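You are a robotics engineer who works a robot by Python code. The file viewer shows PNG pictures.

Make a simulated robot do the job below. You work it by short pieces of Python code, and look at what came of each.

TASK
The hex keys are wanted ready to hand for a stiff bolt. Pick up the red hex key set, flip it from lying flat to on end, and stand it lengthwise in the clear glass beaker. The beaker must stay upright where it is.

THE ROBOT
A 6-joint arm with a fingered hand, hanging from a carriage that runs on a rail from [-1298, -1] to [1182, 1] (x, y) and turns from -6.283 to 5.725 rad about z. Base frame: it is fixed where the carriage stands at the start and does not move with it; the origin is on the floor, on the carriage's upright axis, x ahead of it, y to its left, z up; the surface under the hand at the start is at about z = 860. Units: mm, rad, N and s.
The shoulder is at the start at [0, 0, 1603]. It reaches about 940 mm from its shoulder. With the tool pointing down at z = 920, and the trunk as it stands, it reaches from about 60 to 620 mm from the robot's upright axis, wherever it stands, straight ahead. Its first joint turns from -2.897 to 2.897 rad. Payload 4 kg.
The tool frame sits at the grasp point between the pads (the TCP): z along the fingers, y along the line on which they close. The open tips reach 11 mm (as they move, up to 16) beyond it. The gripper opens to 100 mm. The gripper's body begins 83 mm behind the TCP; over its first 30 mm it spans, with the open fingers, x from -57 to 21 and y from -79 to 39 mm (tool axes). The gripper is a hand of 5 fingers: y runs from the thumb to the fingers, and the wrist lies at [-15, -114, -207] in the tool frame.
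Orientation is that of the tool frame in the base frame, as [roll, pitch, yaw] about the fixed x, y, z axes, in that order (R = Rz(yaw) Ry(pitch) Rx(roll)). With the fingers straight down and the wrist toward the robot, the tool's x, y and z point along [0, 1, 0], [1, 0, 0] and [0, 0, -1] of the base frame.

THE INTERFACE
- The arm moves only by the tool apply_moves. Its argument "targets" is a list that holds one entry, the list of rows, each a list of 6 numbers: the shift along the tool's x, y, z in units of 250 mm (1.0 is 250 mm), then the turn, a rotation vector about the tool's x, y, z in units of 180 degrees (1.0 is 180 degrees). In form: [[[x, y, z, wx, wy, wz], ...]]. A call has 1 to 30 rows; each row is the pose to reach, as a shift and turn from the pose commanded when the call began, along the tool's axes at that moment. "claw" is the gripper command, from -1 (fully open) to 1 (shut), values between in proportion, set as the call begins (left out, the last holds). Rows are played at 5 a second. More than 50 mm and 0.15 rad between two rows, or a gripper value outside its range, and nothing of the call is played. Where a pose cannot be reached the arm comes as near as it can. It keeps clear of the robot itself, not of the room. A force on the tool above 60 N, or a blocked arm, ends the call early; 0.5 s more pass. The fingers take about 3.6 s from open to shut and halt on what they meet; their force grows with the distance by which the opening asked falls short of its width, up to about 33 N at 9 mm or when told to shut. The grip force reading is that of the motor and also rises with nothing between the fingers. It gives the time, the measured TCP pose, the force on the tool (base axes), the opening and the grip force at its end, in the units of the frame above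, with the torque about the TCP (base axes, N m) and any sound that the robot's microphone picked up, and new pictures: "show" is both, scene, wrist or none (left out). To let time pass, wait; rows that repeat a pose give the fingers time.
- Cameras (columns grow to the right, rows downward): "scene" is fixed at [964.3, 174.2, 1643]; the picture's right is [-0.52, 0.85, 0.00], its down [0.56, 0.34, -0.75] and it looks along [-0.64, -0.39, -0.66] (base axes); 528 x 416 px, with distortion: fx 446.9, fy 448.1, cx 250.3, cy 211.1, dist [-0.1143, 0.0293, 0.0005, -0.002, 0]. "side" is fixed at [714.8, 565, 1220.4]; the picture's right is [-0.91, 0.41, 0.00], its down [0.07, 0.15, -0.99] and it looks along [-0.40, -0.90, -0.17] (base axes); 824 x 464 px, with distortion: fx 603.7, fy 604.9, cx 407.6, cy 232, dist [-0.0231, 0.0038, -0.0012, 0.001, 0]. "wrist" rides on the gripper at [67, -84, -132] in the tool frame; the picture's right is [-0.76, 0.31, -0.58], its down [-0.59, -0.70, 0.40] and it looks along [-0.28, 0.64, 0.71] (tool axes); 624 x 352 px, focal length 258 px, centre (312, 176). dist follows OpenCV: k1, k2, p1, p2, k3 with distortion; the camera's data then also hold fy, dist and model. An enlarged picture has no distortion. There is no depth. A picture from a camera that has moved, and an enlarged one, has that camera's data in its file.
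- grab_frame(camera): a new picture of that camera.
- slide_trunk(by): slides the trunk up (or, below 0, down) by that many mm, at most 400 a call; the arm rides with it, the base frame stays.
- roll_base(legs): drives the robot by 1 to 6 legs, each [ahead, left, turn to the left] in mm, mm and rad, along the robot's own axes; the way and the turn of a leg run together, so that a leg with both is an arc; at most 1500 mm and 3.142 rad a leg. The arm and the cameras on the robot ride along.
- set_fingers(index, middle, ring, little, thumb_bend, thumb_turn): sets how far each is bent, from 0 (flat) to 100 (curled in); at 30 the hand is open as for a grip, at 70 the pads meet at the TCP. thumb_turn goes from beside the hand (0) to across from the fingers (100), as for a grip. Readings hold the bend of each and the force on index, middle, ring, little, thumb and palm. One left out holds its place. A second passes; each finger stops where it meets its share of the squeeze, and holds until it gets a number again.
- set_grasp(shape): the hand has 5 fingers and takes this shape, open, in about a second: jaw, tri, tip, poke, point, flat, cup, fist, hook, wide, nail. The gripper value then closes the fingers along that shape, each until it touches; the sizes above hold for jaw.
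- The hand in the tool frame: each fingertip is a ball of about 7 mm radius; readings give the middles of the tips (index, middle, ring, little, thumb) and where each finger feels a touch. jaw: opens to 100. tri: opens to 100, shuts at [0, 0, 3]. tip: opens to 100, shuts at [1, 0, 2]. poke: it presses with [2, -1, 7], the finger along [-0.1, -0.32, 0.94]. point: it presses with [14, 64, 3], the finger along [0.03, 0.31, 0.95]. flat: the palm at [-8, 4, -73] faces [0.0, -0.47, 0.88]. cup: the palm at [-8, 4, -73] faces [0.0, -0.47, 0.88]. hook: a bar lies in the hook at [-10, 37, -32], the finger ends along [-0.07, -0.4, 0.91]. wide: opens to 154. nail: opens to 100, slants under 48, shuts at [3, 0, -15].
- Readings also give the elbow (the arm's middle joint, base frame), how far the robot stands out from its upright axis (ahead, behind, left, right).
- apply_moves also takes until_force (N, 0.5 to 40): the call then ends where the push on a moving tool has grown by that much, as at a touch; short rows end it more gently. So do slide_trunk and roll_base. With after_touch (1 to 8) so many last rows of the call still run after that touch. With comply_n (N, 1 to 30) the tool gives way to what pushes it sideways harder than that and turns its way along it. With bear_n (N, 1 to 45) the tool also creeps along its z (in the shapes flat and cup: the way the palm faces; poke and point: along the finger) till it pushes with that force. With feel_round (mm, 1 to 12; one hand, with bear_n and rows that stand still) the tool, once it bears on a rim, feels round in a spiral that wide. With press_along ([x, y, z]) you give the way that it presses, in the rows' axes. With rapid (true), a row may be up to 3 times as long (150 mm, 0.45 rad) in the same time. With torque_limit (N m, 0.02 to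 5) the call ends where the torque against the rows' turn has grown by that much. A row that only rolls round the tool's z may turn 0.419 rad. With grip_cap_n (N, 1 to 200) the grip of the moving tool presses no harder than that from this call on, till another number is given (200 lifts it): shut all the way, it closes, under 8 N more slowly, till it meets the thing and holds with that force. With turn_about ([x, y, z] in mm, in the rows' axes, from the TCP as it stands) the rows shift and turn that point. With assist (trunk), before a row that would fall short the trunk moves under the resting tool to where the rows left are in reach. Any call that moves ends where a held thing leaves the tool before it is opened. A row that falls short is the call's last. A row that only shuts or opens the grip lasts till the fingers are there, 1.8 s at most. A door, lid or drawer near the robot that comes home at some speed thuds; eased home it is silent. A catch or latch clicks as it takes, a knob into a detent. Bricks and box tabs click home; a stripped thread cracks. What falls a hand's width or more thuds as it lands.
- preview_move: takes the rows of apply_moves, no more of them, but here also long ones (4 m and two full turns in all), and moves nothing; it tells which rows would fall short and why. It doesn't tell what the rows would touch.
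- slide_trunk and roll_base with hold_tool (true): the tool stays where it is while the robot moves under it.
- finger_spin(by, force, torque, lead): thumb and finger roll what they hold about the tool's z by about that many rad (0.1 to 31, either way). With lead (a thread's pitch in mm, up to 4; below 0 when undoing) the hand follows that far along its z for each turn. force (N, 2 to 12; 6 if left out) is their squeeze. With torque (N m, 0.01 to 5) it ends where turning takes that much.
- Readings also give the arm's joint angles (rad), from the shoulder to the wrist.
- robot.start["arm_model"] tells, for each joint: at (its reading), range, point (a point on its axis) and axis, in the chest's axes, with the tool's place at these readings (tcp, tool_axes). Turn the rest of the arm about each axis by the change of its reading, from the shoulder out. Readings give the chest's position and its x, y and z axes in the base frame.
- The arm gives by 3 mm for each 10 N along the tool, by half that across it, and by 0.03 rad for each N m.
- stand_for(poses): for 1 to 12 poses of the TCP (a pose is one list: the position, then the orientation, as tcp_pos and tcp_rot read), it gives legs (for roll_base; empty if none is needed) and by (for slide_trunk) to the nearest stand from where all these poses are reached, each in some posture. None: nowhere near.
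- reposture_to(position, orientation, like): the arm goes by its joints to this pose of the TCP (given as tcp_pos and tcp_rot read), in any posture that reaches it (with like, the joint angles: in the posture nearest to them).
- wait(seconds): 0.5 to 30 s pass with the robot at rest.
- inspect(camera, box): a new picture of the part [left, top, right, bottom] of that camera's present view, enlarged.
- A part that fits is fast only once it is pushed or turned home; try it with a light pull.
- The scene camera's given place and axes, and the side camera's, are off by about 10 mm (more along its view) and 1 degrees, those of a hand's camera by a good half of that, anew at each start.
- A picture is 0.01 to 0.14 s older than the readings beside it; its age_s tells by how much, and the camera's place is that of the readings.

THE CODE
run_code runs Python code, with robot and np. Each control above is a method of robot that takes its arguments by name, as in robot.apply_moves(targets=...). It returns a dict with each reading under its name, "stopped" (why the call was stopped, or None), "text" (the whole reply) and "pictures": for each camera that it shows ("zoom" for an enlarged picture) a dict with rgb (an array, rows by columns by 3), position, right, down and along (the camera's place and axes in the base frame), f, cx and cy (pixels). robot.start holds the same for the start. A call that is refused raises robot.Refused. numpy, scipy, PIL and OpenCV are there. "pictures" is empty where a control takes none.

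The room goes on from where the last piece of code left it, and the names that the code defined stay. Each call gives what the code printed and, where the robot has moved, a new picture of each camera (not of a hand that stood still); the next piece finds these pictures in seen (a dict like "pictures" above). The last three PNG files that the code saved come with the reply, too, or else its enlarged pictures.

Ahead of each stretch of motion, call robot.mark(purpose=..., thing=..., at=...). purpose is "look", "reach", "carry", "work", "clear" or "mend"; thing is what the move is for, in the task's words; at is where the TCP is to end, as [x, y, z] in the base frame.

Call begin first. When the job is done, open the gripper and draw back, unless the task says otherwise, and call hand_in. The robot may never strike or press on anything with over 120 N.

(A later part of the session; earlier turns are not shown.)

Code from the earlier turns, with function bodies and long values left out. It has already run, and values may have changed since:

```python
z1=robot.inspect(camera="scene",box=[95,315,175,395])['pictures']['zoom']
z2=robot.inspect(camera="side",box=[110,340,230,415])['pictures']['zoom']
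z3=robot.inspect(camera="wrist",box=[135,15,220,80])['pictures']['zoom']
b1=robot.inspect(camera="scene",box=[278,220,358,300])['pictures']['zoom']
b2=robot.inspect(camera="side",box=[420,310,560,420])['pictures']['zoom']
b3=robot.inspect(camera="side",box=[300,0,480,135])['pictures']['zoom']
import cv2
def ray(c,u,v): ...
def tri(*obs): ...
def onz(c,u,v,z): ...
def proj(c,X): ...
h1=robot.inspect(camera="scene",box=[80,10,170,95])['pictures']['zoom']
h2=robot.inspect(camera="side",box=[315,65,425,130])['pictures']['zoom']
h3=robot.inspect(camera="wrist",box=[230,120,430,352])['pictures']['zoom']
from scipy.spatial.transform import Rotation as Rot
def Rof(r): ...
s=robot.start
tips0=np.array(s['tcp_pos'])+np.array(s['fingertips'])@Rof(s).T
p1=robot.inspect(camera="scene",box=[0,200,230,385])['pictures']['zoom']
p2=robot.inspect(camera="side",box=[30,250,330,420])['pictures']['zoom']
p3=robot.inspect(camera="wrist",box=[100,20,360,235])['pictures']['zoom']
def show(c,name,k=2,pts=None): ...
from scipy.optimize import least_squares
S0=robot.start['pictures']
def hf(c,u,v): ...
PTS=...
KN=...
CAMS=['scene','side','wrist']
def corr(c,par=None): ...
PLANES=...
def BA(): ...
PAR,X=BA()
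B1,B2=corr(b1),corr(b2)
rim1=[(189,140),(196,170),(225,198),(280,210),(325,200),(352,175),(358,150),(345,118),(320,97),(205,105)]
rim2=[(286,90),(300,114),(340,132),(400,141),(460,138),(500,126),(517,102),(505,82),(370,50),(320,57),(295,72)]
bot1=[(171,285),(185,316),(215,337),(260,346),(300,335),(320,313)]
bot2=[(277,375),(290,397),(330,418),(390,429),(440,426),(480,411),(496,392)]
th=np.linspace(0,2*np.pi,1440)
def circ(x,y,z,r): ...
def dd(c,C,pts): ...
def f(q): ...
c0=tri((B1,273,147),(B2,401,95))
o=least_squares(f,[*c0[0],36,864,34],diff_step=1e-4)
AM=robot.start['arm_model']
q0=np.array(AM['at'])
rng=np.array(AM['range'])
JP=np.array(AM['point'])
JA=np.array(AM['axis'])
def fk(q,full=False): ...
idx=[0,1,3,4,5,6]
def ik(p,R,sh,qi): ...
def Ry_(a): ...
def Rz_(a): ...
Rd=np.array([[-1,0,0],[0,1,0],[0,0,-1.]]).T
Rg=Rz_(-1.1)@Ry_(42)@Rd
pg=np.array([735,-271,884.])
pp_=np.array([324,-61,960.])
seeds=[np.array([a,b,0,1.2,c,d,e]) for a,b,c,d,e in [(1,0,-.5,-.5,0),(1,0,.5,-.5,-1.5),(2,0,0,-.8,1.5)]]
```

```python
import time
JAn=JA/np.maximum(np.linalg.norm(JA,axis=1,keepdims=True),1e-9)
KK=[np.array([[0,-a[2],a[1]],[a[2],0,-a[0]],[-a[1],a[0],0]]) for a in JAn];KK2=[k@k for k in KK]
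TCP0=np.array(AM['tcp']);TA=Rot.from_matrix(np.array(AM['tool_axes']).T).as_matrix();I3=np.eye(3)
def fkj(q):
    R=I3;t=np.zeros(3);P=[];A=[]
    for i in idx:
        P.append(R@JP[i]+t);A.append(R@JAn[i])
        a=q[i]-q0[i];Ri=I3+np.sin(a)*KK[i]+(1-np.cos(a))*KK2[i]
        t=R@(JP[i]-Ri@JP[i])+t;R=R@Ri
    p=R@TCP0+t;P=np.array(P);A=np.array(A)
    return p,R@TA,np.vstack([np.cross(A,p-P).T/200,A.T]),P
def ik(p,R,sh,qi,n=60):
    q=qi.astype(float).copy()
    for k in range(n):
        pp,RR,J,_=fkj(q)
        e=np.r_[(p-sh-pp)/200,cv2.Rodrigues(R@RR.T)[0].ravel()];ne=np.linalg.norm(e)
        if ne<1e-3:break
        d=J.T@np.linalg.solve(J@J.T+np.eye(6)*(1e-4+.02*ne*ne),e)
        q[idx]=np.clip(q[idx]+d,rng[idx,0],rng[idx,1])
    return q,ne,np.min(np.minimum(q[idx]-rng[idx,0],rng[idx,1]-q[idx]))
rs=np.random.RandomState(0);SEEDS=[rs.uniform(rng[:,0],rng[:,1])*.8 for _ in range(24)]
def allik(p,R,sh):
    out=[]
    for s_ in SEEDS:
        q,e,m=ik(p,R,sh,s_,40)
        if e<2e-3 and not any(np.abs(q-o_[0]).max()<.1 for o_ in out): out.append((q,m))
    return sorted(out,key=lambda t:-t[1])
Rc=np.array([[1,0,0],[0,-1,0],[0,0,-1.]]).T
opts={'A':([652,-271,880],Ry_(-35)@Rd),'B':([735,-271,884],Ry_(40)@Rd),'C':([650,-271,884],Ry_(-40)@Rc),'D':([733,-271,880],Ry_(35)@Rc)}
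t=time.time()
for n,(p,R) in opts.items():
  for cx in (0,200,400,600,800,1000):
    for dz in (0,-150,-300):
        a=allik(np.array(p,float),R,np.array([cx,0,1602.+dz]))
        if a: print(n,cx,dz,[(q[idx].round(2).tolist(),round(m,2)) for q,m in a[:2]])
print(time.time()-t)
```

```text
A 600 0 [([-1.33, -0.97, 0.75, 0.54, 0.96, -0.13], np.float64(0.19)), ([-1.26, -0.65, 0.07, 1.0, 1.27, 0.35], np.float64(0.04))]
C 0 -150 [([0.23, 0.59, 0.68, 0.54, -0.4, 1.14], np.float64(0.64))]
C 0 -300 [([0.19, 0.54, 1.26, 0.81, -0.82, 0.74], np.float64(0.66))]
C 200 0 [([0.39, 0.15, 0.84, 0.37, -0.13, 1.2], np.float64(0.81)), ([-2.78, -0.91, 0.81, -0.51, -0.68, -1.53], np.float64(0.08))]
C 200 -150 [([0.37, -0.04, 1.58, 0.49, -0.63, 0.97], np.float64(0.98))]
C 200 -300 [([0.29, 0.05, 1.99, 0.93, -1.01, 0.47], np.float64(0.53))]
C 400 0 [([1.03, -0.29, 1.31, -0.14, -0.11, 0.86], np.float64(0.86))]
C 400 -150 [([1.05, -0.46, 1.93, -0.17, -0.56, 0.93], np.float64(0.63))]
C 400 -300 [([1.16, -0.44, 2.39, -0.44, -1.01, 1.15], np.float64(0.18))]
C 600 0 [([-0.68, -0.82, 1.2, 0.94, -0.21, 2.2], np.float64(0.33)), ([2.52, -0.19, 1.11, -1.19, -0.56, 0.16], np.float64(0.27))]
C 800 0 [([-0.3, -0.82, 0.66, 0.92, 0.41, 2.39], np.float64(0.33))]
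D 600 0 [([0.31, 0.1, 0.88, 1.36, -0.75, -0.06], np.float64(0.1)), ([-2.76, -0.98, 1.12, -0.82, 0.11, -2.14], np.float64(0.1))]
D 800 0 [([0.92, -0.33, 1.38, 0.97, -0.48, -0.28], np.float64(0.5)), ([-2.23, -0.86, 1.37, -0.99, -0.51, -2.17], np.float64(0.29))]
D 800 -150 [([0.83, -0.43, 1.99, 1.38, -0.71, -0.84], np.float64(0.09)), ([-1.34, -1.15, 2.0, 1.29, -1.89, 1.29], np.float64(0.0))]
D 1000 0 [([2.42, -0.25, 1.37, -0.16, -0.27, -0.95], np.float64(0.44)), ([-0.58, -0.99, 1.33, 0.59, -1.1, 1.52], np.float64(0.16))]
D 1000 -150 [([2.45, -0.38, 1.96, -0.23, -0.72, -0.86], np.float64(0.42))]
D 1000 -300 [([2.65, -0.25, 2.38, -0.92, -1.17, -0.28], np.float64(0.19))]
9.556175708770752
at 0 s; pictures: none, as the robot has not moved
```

```python
from scipy.spatial.transform import Slerp
def sm(t): return t*t*(3-2*t)
def slerp(Ra,Rb,t): return Ra@Rot.from_rotvec(Rot.from_matrix(Ra.T@Rb).as_rotvec()*t).as_matrix()
TH=40
Rg=Rz_(-1.1)@Ry_(-TH)@Rc; pg=np.array([648,-270.,880])
def path_all(p0,R0,yaw):
    P=[]
    ph=pg+[-25,12,75]
    for t in np.linspace(0,1,15): P.append((p0+(ph-p0)*t,slerp(R0,Rg,t)))
    P.append((pg,Rg))
    for t in np.linspace(0,1,12)[1:]:
        P.append((pg+[0,0,95*np.sin(t*np.pi/2)],Rz_(90*t)@Ry_(-TH+90*t)@Rc))
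    pa=P[-1][0];pb=np.array([324,-61,1075.])
    for t in np.linspace(0,1,10)[1:]: P.append((pa+(pb-pa)*t,Rz_(90+(yaw-90)*t)@Ry_(90-TH)@Rc))
    P.append((pb-[0,0,115],P[-1][1]))
    return P
for cx,dz in ((0,-100),(0,-130),(0,-160),(0,-200),(150,0),(200,0)):
  for yaw in (90,120,150):
    sh=np.array([cx,0,1602.+dz]);q=q0.copy();ms=[];es=[];qs=[]
    for p,R in path_all(np.array(s['tcp_pos'])+[cx,0,dz],Rof(s),yaw):
        q,e,m=ik(p,R,sh,q);ms.append(m);es.append(e);qs.append(q)
    print(cx,dz,yaw,'err',round(max(es),3),'margin',round(min(ms[2:]),2),int(np.argmin(ms[2:]))+2,'grasp',qs[15][idx].round(2),'flip',qs[26][idx].round(2),'above',qs[-2][idx].round(2),'end',qs[-1][idx].round(2))
  print((fkj(qs[15])[3]+sh).round(0)[2:].tolist())
```

```text
0 -100 90 err 0.901 margin 0.0 2 grasp [ 0.22  0.55  0.62  0.51 -0.32  1.21] flip [ 0.14  0.62  0.75  0.59 -0.37 -0.97] above [-0.89 -0.1   2.27  1.47 -0.38 -1.75] end [-0.75 -0.2   1.82  1.47 -0.54 -1.15]
0 -100 120 err 0.48 margin 0.0 2 grasp [ 0.22  0.55  0.62  0.51 -0.32  1.21] flip [ 0.14  0.62  0.75  0.59 -0.37 -0.97] above [-0.51 -0.53  2.42  0.97 -0.75 -1.41] end [-0.38 -0.56  2.05  0.62 -0.47 -1.05]
0 -100 150 err 0.48 margin 0.0 2 grasp [ 0.22  0.55  0.62  0.51 -0.32  1.21] flip [ 0.14  0.62  0.75  0.59 -0.37 -0.97] above [ 1.08 -0.36  2.4  -1.47 -0.58 -0.54] end [ 1.03 -0.45  1.99 -1.27 -0.53 -1.14]
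[[220.0, -50.0, 1205.0], [431.0, -97.0, 1074.0], [483.0, -149.0, 1047.0], [520.0, -190.0, 1004.0]]
0 -130 90 err 1.113 margin 0.0 2 grasp [ 0.22  0.67  0.43  0.53 -0.27  1.24] flip [ 0.14  0.59  0.9   0.63 -0.47 -1.04] above [-0.97 -0.04  2.41  1.47 -0.25 -1.91] end [-0.77 -0.19  1.93  1.47 -0.53 -1.3 ]
0 -130 120 err 0.032 margin 0.0 2 grasp [ 0.22  0.67  0.43  0.53 -0.27  1.24] flip [ 0.14  0.59  0.9   0.63 -0.47 -1.04] above [-0.57 -0.47  2.52  1.16 -0.8  -1.62] end [-0.4  -0.57  2.15  0.67 -0.55 -1.11]
0 -130 150 err 0.542 margin 0.0 2 grasp [ 0.22  0.67  0.43  0.53 -0.27  1.24] flip [ 0.14  0.59  0.9   0.63 -0.47 -1.04] above [ 1.14 -0.3   2.53 -1.47 -0.52 -0.34] end [ 1.04 -0.45  2.09 -1.34 -0.56 -1.01]
[[254.0, -57.0, 1205.0], [456.0, -101.0, 1059.0], [506.0, -153.0, 1029.0], [541.0, -196.0, 986.0]]
0 -160 90 err 1.246 margin 0.0 2 grasp [ 0.21  0.58  0.72  0.57 -0.43  1.14] flip [ 0.13  0.58  1.01  0.67 -0.55 -1.12] above [-1.03  0.03  2.56  1.47 -0.09 -2.07] end [-0.8  -0.17  2.04  1.47 -0.51 -1.45]
0 -160 120 err 0.113 margin 0.0 2 grasp [ 0.21  0.58  0.72  0.57 -0.43  1.14] flip [ 0.13  0.58  1.01  0.67 -0.55 -1.12] above [-0.61 -0.36  2.57  1.44 -0.84 -1.94] end [-0.43 -0.57  2.25  0.75 -0.62 -1.19]
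0 -160 150 err 0.758 margin 0.0 2 grasp [ 0.21  0.58  0.72  0.57 -0.43  1.14] flip [ 0.13  0.58  1.01  0.67 -0.55 -1.12] above [ 1.22 -0.22  2.57 -1.47 -0.43 -0.14] end [ 1.05 -0.43  2.2  -1.43 -0.58 -0.87]
[[228.0, -50.0, 1151.0], [453.0, -98.0, 1047.0], [506.0, -153.0, 1029.0], [541.0, -196.0, 986.0]]
0 -200 90 err 1.271 margin 0.0 2 grasp [ 0.21  0.53  0.93  0.63 -0.57  1.03] flip [ 0.13  0.58  1.14  0.73 -0.65 -1.22] above [-1.04  0.16  2.57  1.47  0.02 -2.27] end [-0.86 -0.12  2.2   1.47 -0.43 -1.67]
0 -200 120 err 0.573 margin 0.0 2 grasp [ 0.21  0.53  0.93  0.63 -0.57  1.03] flip [ 0.13  0.58  1.14  0.73 -0.65 -1.22] above [-0.68 -0.15  2.57  1.47 -0.79 -2.44] end [-0.49 -0.54  2.37  0.89 -0.71 -1.34]
0 -200 150 err 1.019 margin 0.0 2 grasp [ 0.21  0.53  0.93  0.63 -0.57  1.03] flip [ 0.13  0.58  1.14  0.73 -0.65 -1.22] above [ 1.34 -0.09  2.57 -1.47 -0.27  0.08] end [ 1.07 -0.38  2.35 -1.47 -0.59 -0.64]
[[215.0, -45.0, 1100.0], [454.0, -95.0, 1036.0], [506.0, -153.0, 1029.0], [541.0, -196.0, 986.0]]
150 0 90 err 0.588 margin 0.0 2 grasp [ 0.32  0.38  0.46  0.44 -0.01  1.31] flip [ 0.21  0.19  1.1   0.52 -0.3  -0.94] above [-2.86 -1.05  2.16  1.28 -2.01  1.64] end [-2.86 -0.77  1.59  1.47 -2.01  1.2 ]
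150 0 120 err 0.034 margin 0.0 2 grasp [ 0.32  0.38  0.46  0.44 -0.01  1.31] flip [ 0.21  0.19  1.1   0.52 -0.3  -0.94] above [ 0.42 -1.01  2.21 -0.13 -0.17 -1.16] end [ 0.42 -0.83  1.79 -0.13  0.07 -1.19]
150 0 150 err 2.069 margin 0.0 2 grasp [ 0.32  0.38  0.46  0.44 -0.01  1.31] flip [ 0.21  0.19  1.1   0.52 -0.3  -0.94] above [ 2.86 -0.65  2.33 -1.47 -0.58 -1.16] end [ 2.86 -0.77  1.81 -1.16 -2.01 -3.  ]
[[314.0, -55.0, 1271.0], [466.0, -105.0, 1076.0], [506.0, -153.0, 1029.0], [541.0, -196.0, 986.0]]
200 0 90 err 1.65 margin 0.0 2 grasp [ 0.38  0.16  0.81  0.4  -0.11  1.23] flip [ 0.24  0.04  1.28  0.49 -0.33 -0.97] above [-2.86 -0.99  2.21  1.31 -2.01  1.85] end [-2.86 -0.71  1.64  1.43 -2.01  1.38]
200 0 120 err 0.051 margin 0.0 2 grasp [ 0.38  0.16  0.81  0.4  -0.11  1.23] flip [ 0.24  0.04  1.28  0.49 -0.33 -0.97] above [ 0.25 -1.13  2.2   0.02 -0.04 -1.09] end [ 0.25 -0.92  1.78  0.02  0.18 -1.09]
200 0 150 err 1.706 margin 0.0 2 grasp [ 0.38  0.16  0.81  0.4  -0.11  1.23] flip [ 0.24  0.04  1.28  0.49 -0.33 -0.97] above [-0.68 -1.15  2.16  0.36  0.06 -0.85] end [-0.67 -1.    1.73  0.37  0.24 -0.79]
[[289.0, -35.0, 1242.0], [461.0, -103.0, 1070.0], [506.0, -153.0, 1029.0], [541.0, -196.0, 986.0]]
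at 0 s; pictures: none, as the robot has not moved
```

```python
robot.mark(purpose="reach",thing="red hex key set",at=[648,-270,880])
r=robot.set_grasp(shape="tip")
r=robot.roll_base(legs=[[180,0,0]])
print(r['text'])
def zoom(cam,P,half,name=None,k=1,pts=None):
    c=robot.grab_frame(camera=cam)['pictures'][cam];c['cam']=cam
    u,v=proj(corr(c),np.array(P,float))[0];H,W=c['rgb'].shape[:2];hw=half*W/H
    u=np.clip(u,hw,W-hw);v=np.clip(v,half,H-half)
    z=robot.inspect(camera=cam,box=[int(u-hw),int(v-half),int(u+hw),int(v+half)])['pictures']['zoom'];z['cam']=cam
    if name: show(corr(z),name,k,pts)
    return z
def tipsw(r): return np.array(r['tcp_pos'])+np.array(r['fingertips'])@Rof(r).T
r1=r
g1=zoom('scene',np.array(r['tcp_pos'])+[0,0,40],55,'a.png',2,tipsw(r))
g2=zoom('side',np.array(r['tcp_pos'])+[0,0,45],42,'b.png',1,tipsw(r))
```

```text
time_s: 2.6
tcp_pos: [460.4, -577.5, 1235.6]
tcp_rot: [-3.142, 0.0, 1.571]
wrist_force: [-0.2, 0.1, 0.8]
ft_torque: [-0.01, -0.01, -0.05]
finger_gap: 99.7
finger_force: 0.1
shape: tip
bend: [30.0, 91.0, 93.0, 96.0, 29.0, 98.0]
finger forces: [0.0, 0.1, 0.0, 0.0, 0.0, 0.0]
fingertips: [[1.2, 54.7, -0.1], [-8.8, -11.8, -31.9], [-23.7, -16.1, -40.2], [-33.3, -15.4, -48.9], [0.0, -57.7, 3.1]]
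joint angles: [1.414, 1.122, 0.0, 0.463, -1.431, -0.929, 0.024]
elbow: [230.4, -346.7, 1476.3]
trunk travel left (down, up): [-556.0, 44.0]
robot x, y, heading: [179.8, 0.1, -0.005]
stands out: [351.0, 94.0, 94.0, 640.0]
chest position: [175.7, 0.1, 1603.5]
chest axes: [[1.0, -0.0019, 0.0], [0.0019, 1.0, 0.0], [0.0, 0.0, 1.0]]
at 3 s; pictures: scene, wrist, side, a.png, b.png
```

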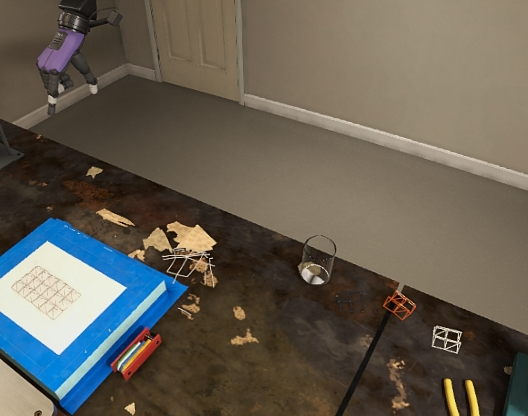

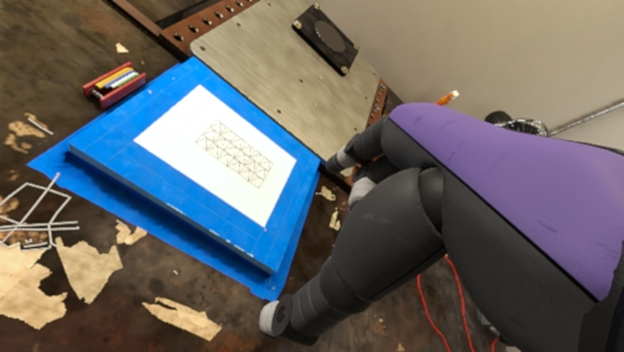

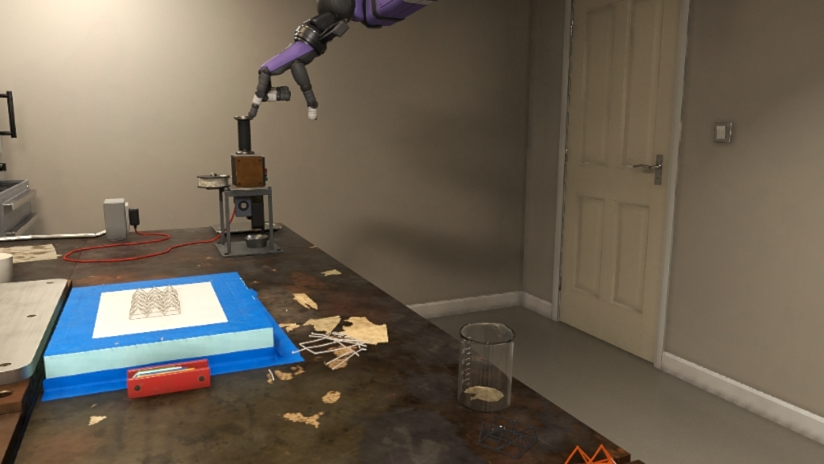

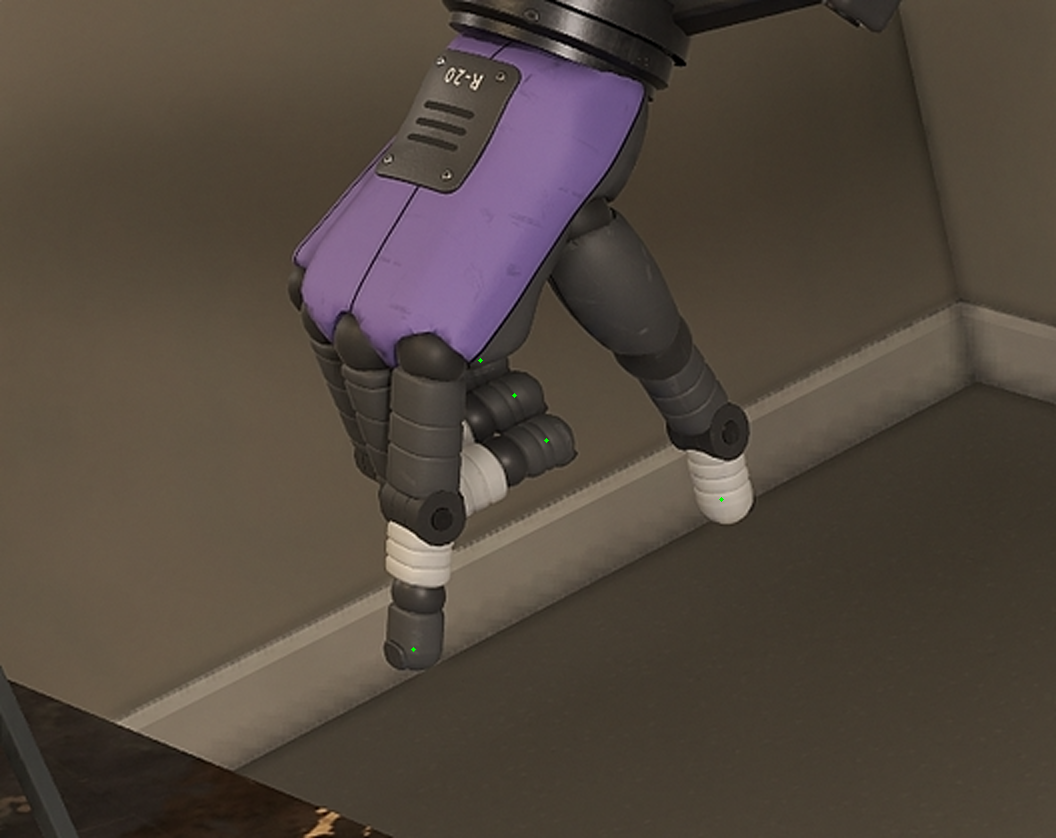

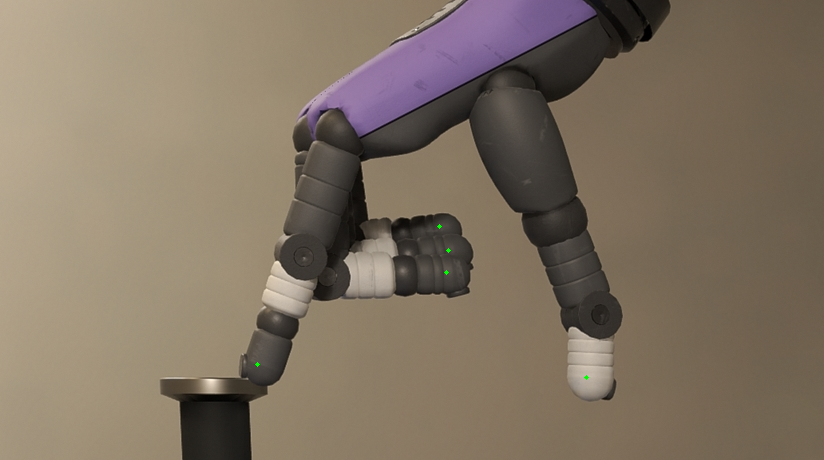

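```python
def rows_of(P,r):
    p0=np.array(r['tcp_pos']);R0=Rof(r)
    return [list(map(float,np.r_[R0.T@(p-p0)/250,Rot.from_matrix(R0.T@R).as_rotvec()/np.pi])) for p,R in P]
def check(P,r,verbose=True):
    sh=np.array(r['chest position']);q=np.array(r['joint angles']);pl,Rl=np.array(r['tcp_pos']),Rof(r)
    for p,R in P:
        q,e,m=ik(p,R,sh,q)
        if verbose: print(p.round(0),'step',round(np.linalg.norm(p-pl)),round(Rot.from_matrix(Rl.T@R).magnitude(),3),q[idx].round(2),round(e,3),round(m,2))
        pl,Rl=p,R
sh=np.array(r['chest position']);qa=np.array(r['joint angles'])
ph=pg+[-20,3,62]
qb,e,m=ik(ph,Rg,sh,np.array([.38,.16,0,.81,.4,-.11,1.23]))
P=[];N=24
pa=np.array(r['tcp_pos'])
for t in np.linspace(0,1,N+1)[1:]:
    u=.55*t+.45*sm(t)
    p,R,_,_=fkj(qa+(qb-qa)*u)
    P.append((.5*(p+sh)+.5*(pa+(ph-pa)*u),R))
P[-1]=(ph,Rg)
check(P,r)
print(robot.preview_move(targets=[rows_of(P,r)])['text'])
```

```text
[ 472. -571. 1227.] step 16 0.053 [ 1.4   1.09  0.51 -1.42 -0.92  0.08] 0.0 0.05
[ 485. -563. 1217.] step 18 0.06 [ 1.38  1.04  0.56 -1.4  -0.9   0.14] 0.0 0.06
[ 500. -553. 1205.] step 21 0.068 [ 1.36  0.99  0.62 -1.38 -0.89  0.21] 0.0 0.09
[ 515. -543. 1193.] step 22 0.074 [ 1.34  0.94  0.68 -1.34 -0.88  0.28] 0.0 0.12
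[ 531. -530. 1179.] step 24 0.08 [ 1.31  0.88  0.74 -1.3  -0.87  0.35] 0.0 0.16
[ 546. -517. 1165.] step 25 0.084 [ 1.29  0.82  0.81 -1.25 -0.86  0.41] 0.0 0.21
[ 562. -502. 1150.] step 26 0.087 [ 1.25  0.76  0.87 -1.19 -0.85  0.48] 0.0 0.27
[ 577. -487. 1134.] step 27 0.09 [ 1.22  0.69  0.94 -1.12 -0.84  0.53] 0.0 0.34
[ 591. -470. 1118.] step 27 0.091 [ 1.18  0.62  1.   -1.04 -0.83  0.59] 0.0 0.42
[ 604. -453. 1101.] step 27 0.092 [ 1.14  0.55  1.06 -0.95 -0.82  0.63] 0.0 0.52
[ 615. -436. 1085.] step 27 0.091 [ 1.1   0.49  1.11 -0.85 -0.81  0.67] 0.0 0.62
[ 625. -418. 1069.] step 26 0.09 [ 1.05  0.42  1.16 -0.74 -0.79  0.7 ] 0.0 0.73
[ 633. -400. 1053.] step 25 0.088 [ 0.99  0.36  1.2  -0.62 -0.77  0.72] 0.0 0.85
[ 639. -383. 1037.] step 24 0.086 [ 0.94  0.3   1.23 -0.5  -0.74  0.75] 0.0 0.97
[ 643. -367. 1023.] step 22 0.082 [ 0.87  0.25  1.25 -0.38 -0.7   0.77] 0.0 1.09
[ 645. -351. 1009.] step 21 0.079 [ 0.81  0.2   1.27 -0.26 -0.67  0.8 ] 0.0 1.2
[ 646. -336.  996.] step 20 0.074 [ 0.75  0.17  1.27 -0.15 -0.62  0.84] 0.0 1.24
[ 645. -322.  985.] step 18 0.07 [ 0.68  0.13  1.27 -0.04 -0.58  0.87] 0.0 1.24
[ 644. -310.  975.] step 16 0.065 [ 0.62  0.11  1.27  0.06 -0.53  0.91] 0.0 1.23
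[ 641. -299.  966.] step 15 0.06 [ 0.56  0.08  1.26  0.15 -0.49  0.96] 0.0 1.22
[ 638. -289.  958.] step 13 0.054 [ 0.5   0.07  1.24  0.24 -0.45  1.  ] 0.0 1.21
[ 635. -280.  952.] step 11 0.049 [ 0.44  0.06  1.22  0.31 -0.41  1.05] 0.0 1.15
[ 631. -273.  946.] step 10 0.043 [ 0.4   0.05  1.2   0.38 -0.38  1.09] 0.0 1.08
[ 628. -267.  942.] step 8 0.036 [ 0.35  0.04  1.18  0.44 -0.35  1.13] 0.0 1.03
every row is in reach
fingertips at the last pose, as now bent (base frame): [[628.0, -323.0, 943.0], [601.0, -255.0, 961.0], [585.0, -251.0, 957.0], [572.0, -250.0, 958.0], [632.0, -210.0, 940.0]]
at 3 s; pictures: scene, wrist, side
```

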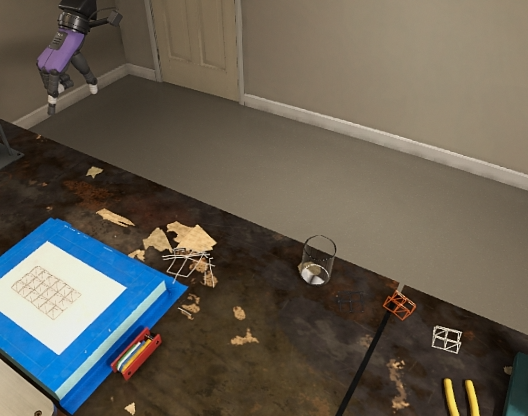

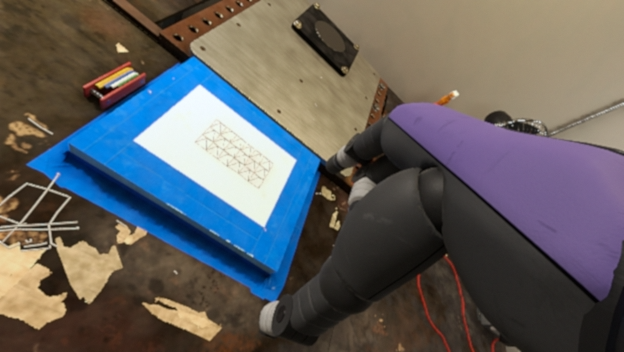

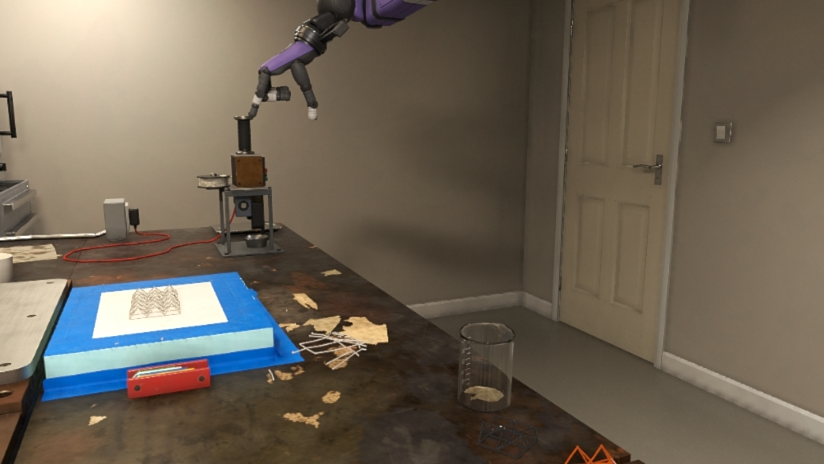

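```python
r=robot.apply_moves(targets=[rows_of(P,r)],claw=0.0)
print(r['text']);r2=r
cor=[X[n] for n in ('n+t','n-t','f+t','f-t','n-b','n+b')]
pts=np.vstack([tipsw(r),cor])
k1=zoom('scene',[660,-270,920],45,'a.png',2,pts)
k2=zoom('side',[660,-270,920],50,'b.png',1.5,pts)
k3=zoom('wrist',[650,-268,915],85,'c.png',2,pts)
```

```text
time_s: 7.8
tcp_pos: [628.7, -268.8, 940.4]
tcp_rot: [3.139, -0.694, -0.021]
wrist_force: [0.2, -0.8, 0.6]
ft_torque: [0.02, 0.01, -0.02]
finger_gap: 50.1
finger_force: 0.1
shape: tip
bend: [49.0, 91.0, 94.0, 96.0, 50.0, 100.0]
finger forces: [0.0, 0.0, 0.0, 0.0, 0.0, 0.0]
fingertips: [[0.1, 31.9, 4.1], [-8.8, -11.8, -31.9], [-24.1, -16.1, -40.1], [-33.3, -15.4, -48.9], [-0.1, -32.6, 3.1]]
joint angles: [0.347, 0.051, 0.0, 1.169, 0.447, -0.351, 1.133]
elbow: [226.6, -17.3, 1233.4]
joints allow a turn about the tool's z of: [1.396, -1.396]
trunk travel left (down, up): [-556.0, 44.0]
robot x, y, heading: [179.6, 2.3, -0.002]
stands out: [469.0, 94.0, 94.0, 310.0]
chest position: [175.6, -1.1, 1603.8]
chest axes: [[1.0, -0.0019, 0.0001], [0.0019, 1.0, 0.0], [-0.0001, 0.0, 1.0]]
at 8 s; pictures: scene, wrist, side, a.png, b.png, c.png
```

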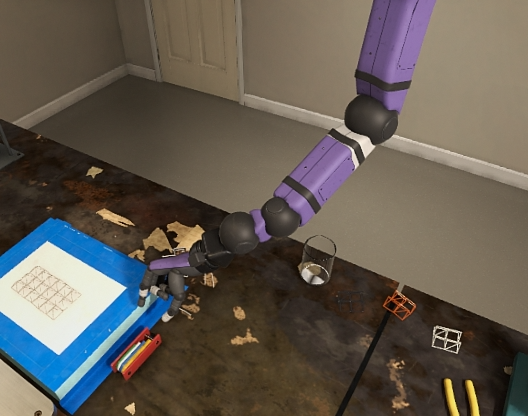

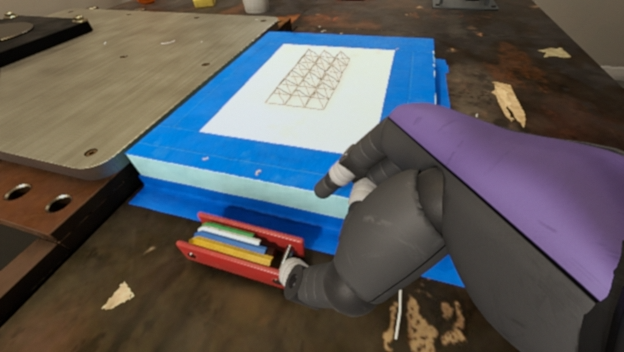

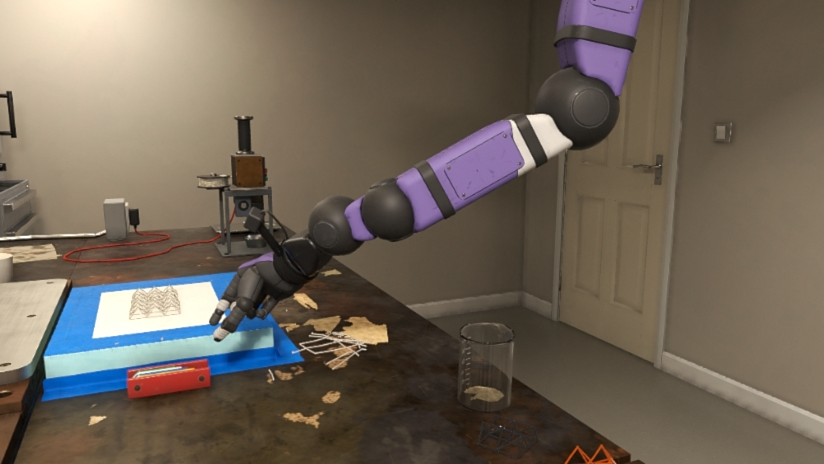

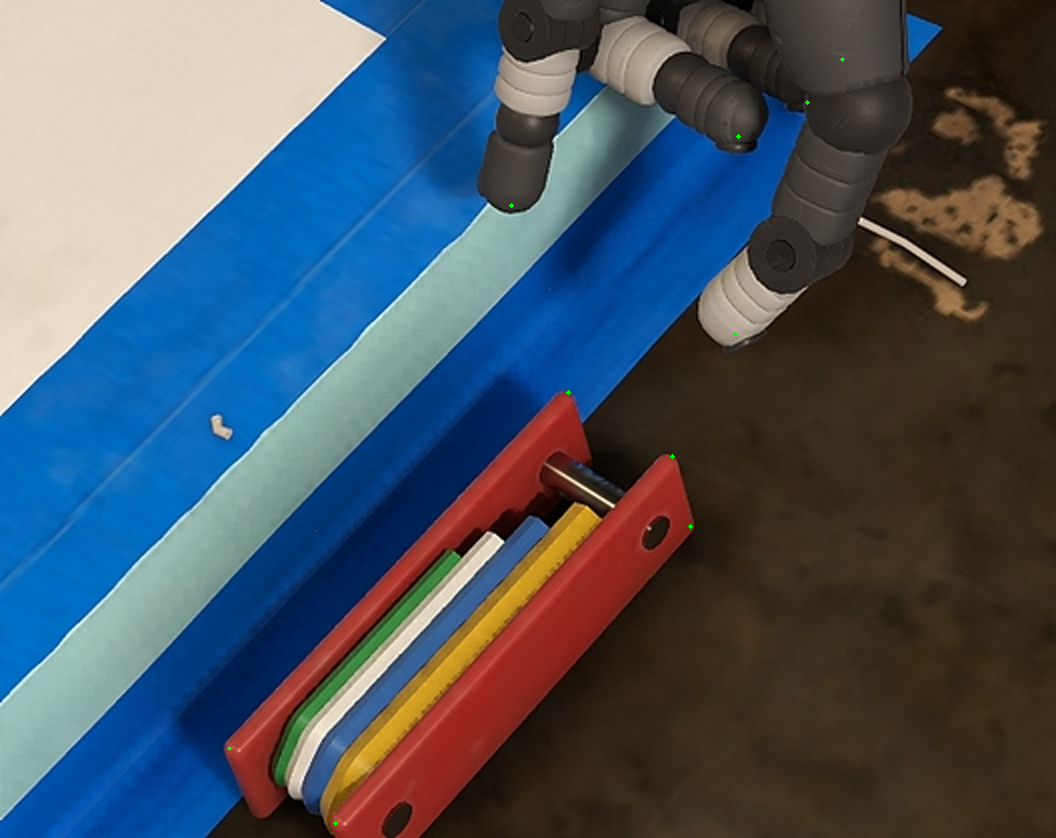

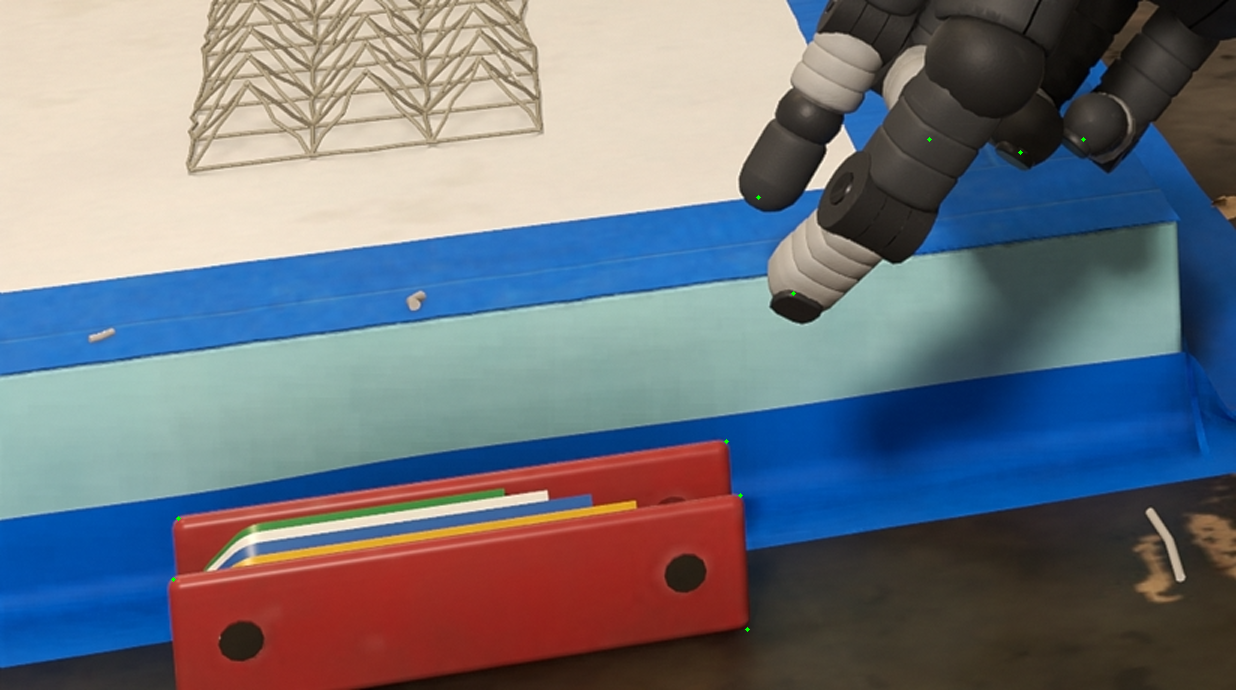

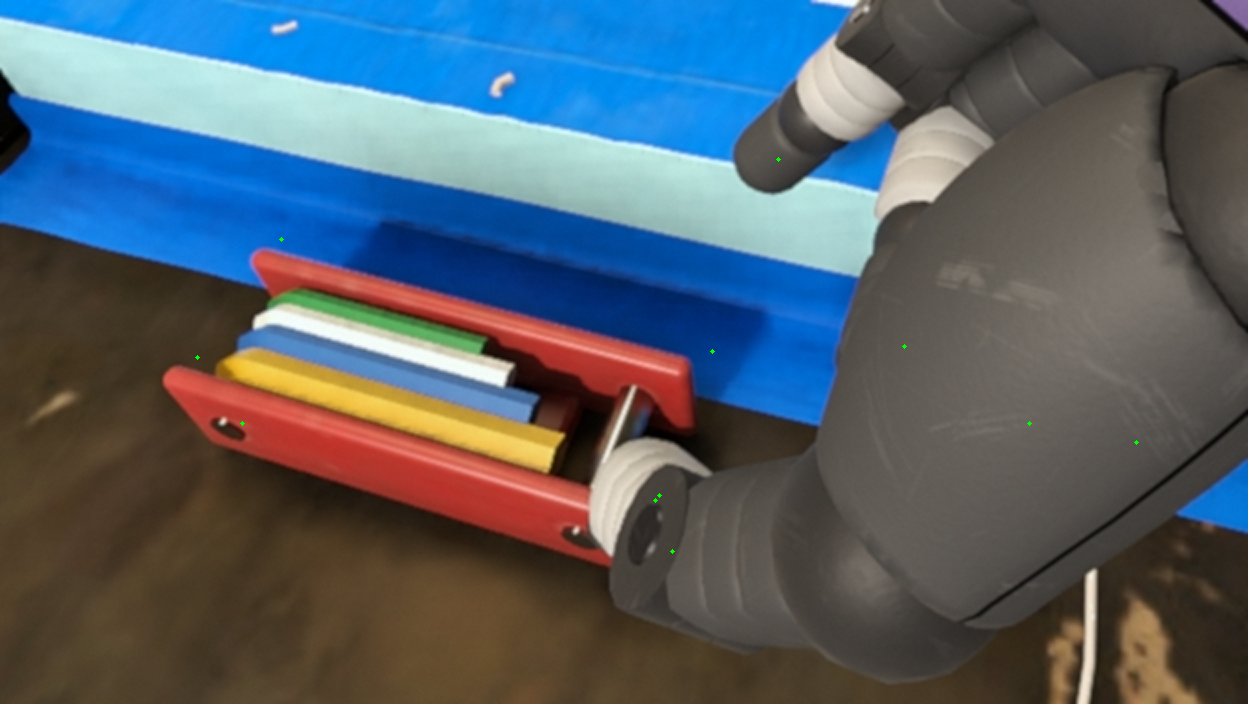

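```python
def sc(c,u,v,k): return (c,(u+.5)/k-.5,(v+.5)/k-.5)
T1=tipsw(r1);T2=tipsw(r2)
KN+= [(*hf(g1,414,643),T1[0]),(*hf(g1,724,496),T1[4]),(g2,263,364,T1[0]),(g2,590,377,T1[4]),
 (*hf(k1,512,180),T2[0]),(*hf(k1,733,314),T2[4]),(*hf(k1,735,114),T2[1]),(*sc(k2,771,181,1.5),T2[0]),(*sc(k2,804,279,1.5),T2[4]),(*sc(k2,1095,124,1.5),T2[3]),
 (*hf(k3,770,157),T2[0])]
w2=dict(seen['wrist']);w2['cam']='wrist'
PTS['n+t'].append(hf(k3,170,371));PTS['f+t'].append(hf(k3,256,253));PTS['f-t'].append(hf(k3,686,361))
PTS['cr1'].append(hf(k3,501,83));PTS['cr2'].append(hf(k3,285,27))
PTS['pap2'].append((w2,199.5,131.5));PTS['pap4'].append((w2,282,44));PTS['pap3'].append((w2,394.5,49.5));PTS['slab3'].append((w2,433.5,38.5));PTS['tape2'].append((w2,128.5,204))
PAR,X=BA()
cor=[X[n] for n in ('n+t','n-t','f+t','f-t','n-b','n+b')]
pts=np.vstack([T2,cor])
print('tips seen',tri(hf(corr(k1),512,180),sc(corr(k2),771,181,1.5),hf(corr(k3),770,157)),tri(hf(corr(k1),733,314),sc(corr(k2),804,279,1.5)),T2[[0,4]])
print('little PIP low',tri(hf(corr(k1),525,28),hf(corr(k3),862,8)))
show(corr(k1),'a.png',2,pts);show(corr(k2),'b.png',1.5,pts);show(corr(k3),'c.png',2,pts)
```

```text
rms 0.6873158559459406 max 3.7571338631872404
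[[  6.5657  -4.7229 -12.6164  -0.0038  -0.0214   0.0084]
 [  2.4852   5.7511  -5.516   -0.0089  -0.0022  -0.0022]
 [  0.8496   2.079    1.2909   0.0026  -0.0034   0.0033]]
n+t [ 749.  -253.4  888.8] [0.5 0.5 0.7]
n-t [ 645.8 -251.3  889.2] [0.5 0.5 0.7]
f+t [ 748.4 -284.3  889.1] [0.5 0.5 0.6]
f-t [ 645.2 -282.8  889.3] [0.5 0.5 0.6]
n-b [ 645.9 -251.6  860.5] [0.5 0.5 0.7]
n+b [ 749.2 -252.3  861.3] [0.6 0.8 0.8]
pap1 [ 602.9 -373.3  911.6] [0.4 0.5 0.6]
pap2 [ 795.2 -371.   911.8] [0.5 0.5 0.6]
pap3 [ 600.7 -642.9  911.2] [0.4 0.7 0.6]
pap4 [ 796.3 -638.7  910.9] [0.5 0.8 0.7]
slab1 [ 543.8 -319.7  910.3] [0.5 0.5 0.6]
slab2 [ 851.5 -318.3  911.9] [0.6 0.6 0.7]
slab3 [ 539.6 -703.8  911.3] [0.4 0.7 0.6]
tape1 [ 502.4 -291.   861.2] [0.5 0.6 0.6]
tape2 [ 855.5 -290.1  860.9] [0.6 0.5 0.7]
cr1 [ 701.7 -327.2  913. ] [0.4 0.5 0.6]
cr2 [ 761.5 -331.6  912.7] [0.5 0.5 0.6]
cr3 [ 470.1 -555.5  861.6] [0.5 0.7 0.7]
ball [ 511.7 -327.5  862.9] [0.5 0.5 0.7]
ball2 [ 460.6 -402.3  863.1] [0.5 0.6 0.7]
st1 [ 560.5 -274.5  862.6] [0.5 0.5 0.7]
st2 [ 561.5 -238.1  861.7] [0.5 0.5 0.7]
tp [ 413.1 -539.7  860.9] [0.5 0.7 0.6]
tips seen (array([ 631.3, -300.4,  938.3]), [0.5, 0.5, 0.1]) (array([ 632.6, -235.4,  938. ]), [0.2, 0.2]) [[ 630.67573541 -300.75905676  937.37590336]
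 [ 631.34394402 -236.25648995  937.88812551]]
little PIP low (array([ 616.7, -300.4,  976.5]), [0.0, 0.0])
at 8 s; pictures: a.png, b.png, c.png
```

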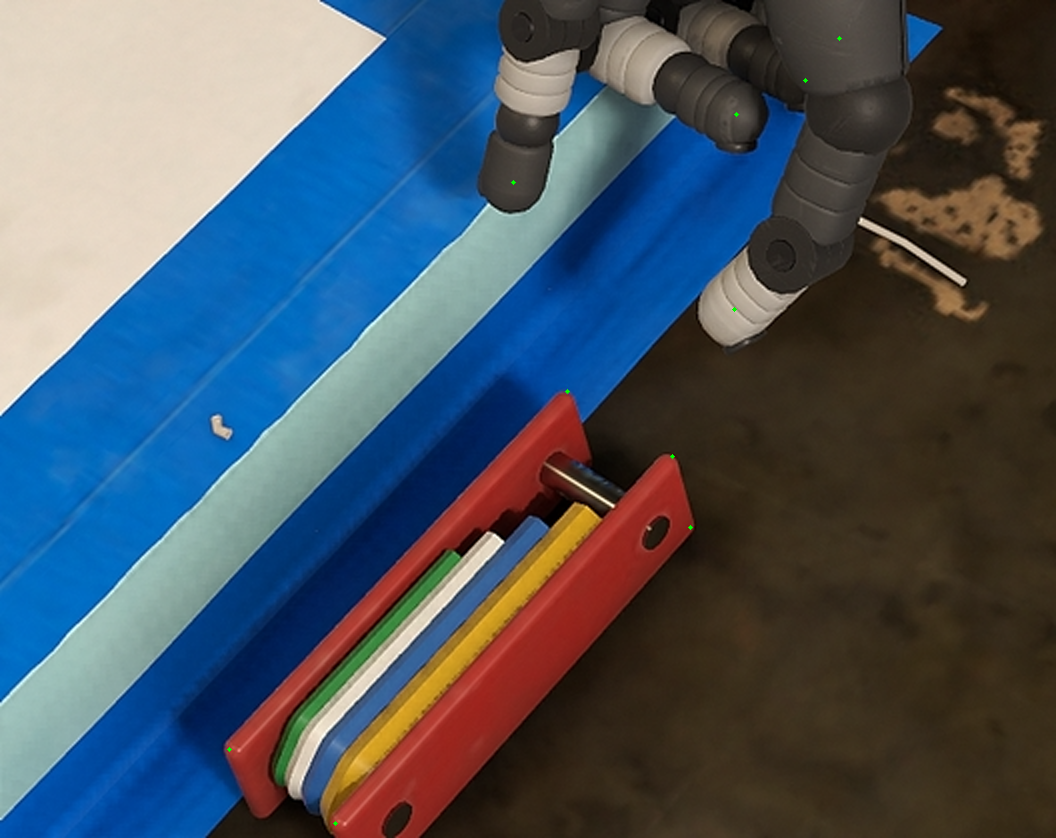

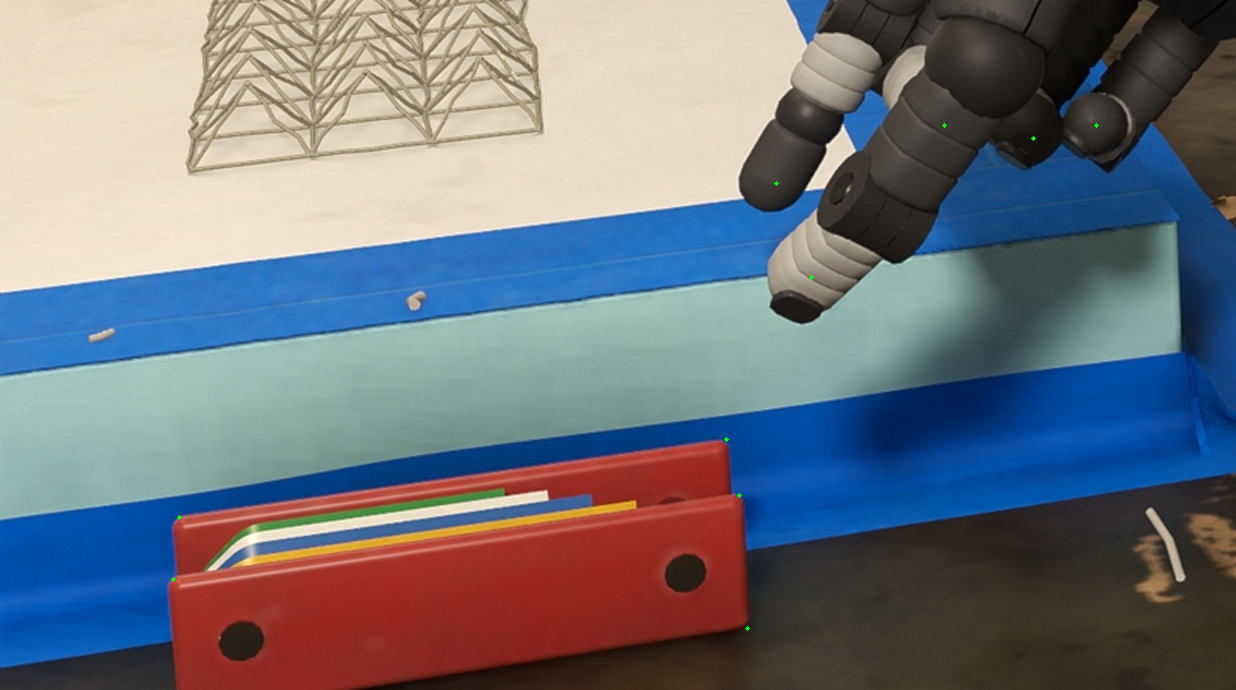

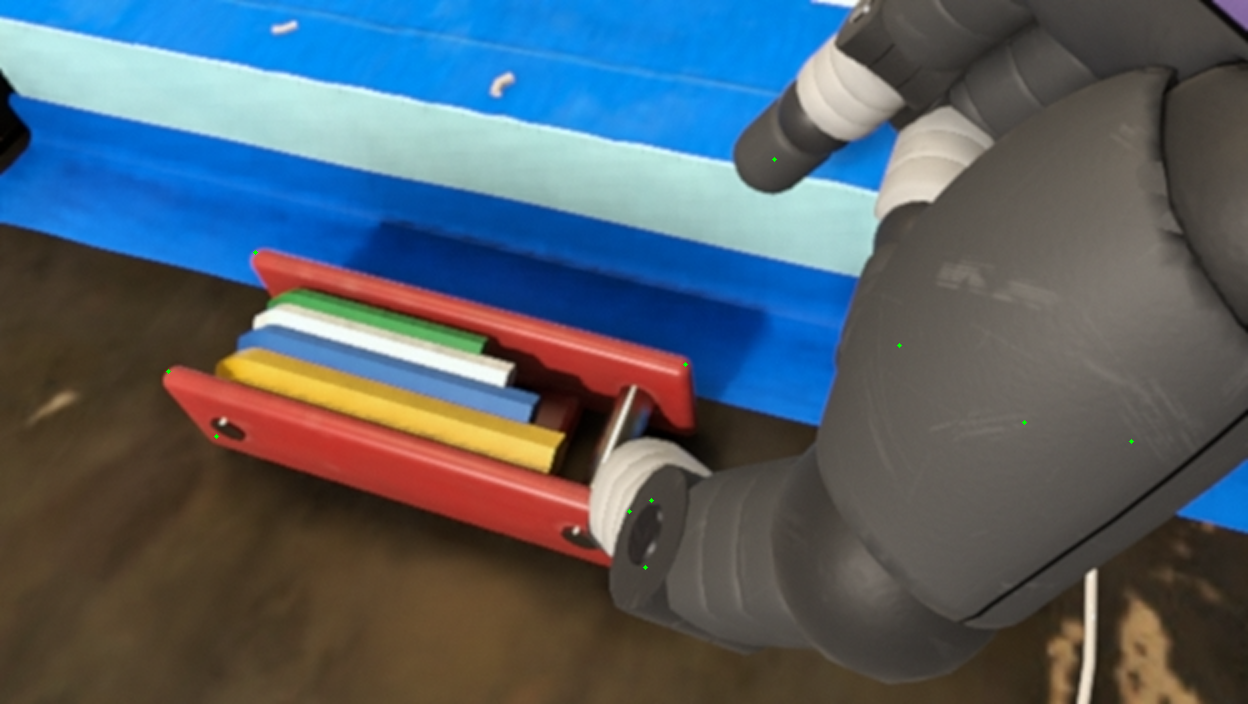

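```python
B1,B2=corr(b1),corr(b2)
o=least_squares(f,[326,-58,956,36,862,34],diff_step=1e-4);print('beaker',o.x.round(1),np.round(o.fun,1))
p,d=ray(*sc(corr(k2),1108,170,1.5));print('lowest knuckle',p+d*(-290-p[1])/d[1])
pg=np.array([652.3,-268.2,877.5])
robot.mark(purpose="reach",thing="red hex key set",at=pg.tolist())
pa=np.array(r['tcp_pos'])
P=[(pa+(pg-pa)*u,Rg) for u in (.12,.32,.55,.75,.9,.97,1)]
r=robot.apply_moves(targets=[rows_of(P,r)])
print(r['text']);r3=r
pts=np.vstack([tipsw(r),cor])
m1=zoom('scene',[670,-270,890],38,'a.png',2,pts)
m2=zoom('side',[680,-270,890],40,'b.png',1.5,pts)
m3=zoom('wrist',[665,-268,880],85,'c.png',2,pts)
```

```text
beaker [324.7 -57.2 955.7  36.1 864.1  33.9] [2.5 0.6 1.2 1.1 1.  0.5 0.1 0.2 0.1 2.  2.5 1.1 0.2 0.8 0.9 0.9 0.6 1.3 2.6 2.2 0.2 2.2 1.3 0.1 0.6 1.4 2.5 0.6 0.4 0.3 0.3 0.2 0.2 0.5]
lowest knuckle [ 563.49772722 -290.          934.53598412]
time_s: 9.5
tcp_pos: [652.8, -267.1, 880.1]
tcp_rot: [-3.139, -0.7, -0.023]
wrist_force: [0.6, 0.0, 0.5]
ft_torque: [-0.01, -0.03, -0.01]
finger_gap: 50.1
finger_force: 0.0
shape: tip
bend: [49.0, 91.0, 94.0, 96.0, 50.0, 100.0]
finger forces: [0.0, 0.1, 0.1, 0.0, 0.0, 0.0]
fingertips: [[0.1, 31.9, 4.1], [-8.8, -11.8, -31.9], [-24.1, -16.1, -40.1], [-33.3, -15.4, -48.9], [-0.1, -32.6, 3.1]]
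joint angles: [0.33, 0.271, 0.0, 0.637, 0.428, -0.068, 1.285]
elbow: [301.0, -43.0, 1255.3]
joints allow a turn about the tool's z of: [1.571, -0.524]
trunk travel left (down, up): [-556.0, 44.0]
robot x, y, heading: [179.6, 2.3, -0.002]
stands out: [493.0, 94.0, 94.0, 309.0]
chest position: [175.6, -1.1, 1603.8]
chest axes: [[1.0, -0.0019, 0.0001], [0.0019, 1.0, 0.0], [-0.0001, 0.0, 1.0]]
at 9 s; pictures: scene, wrist, side, a.png, b.png, c.png
```

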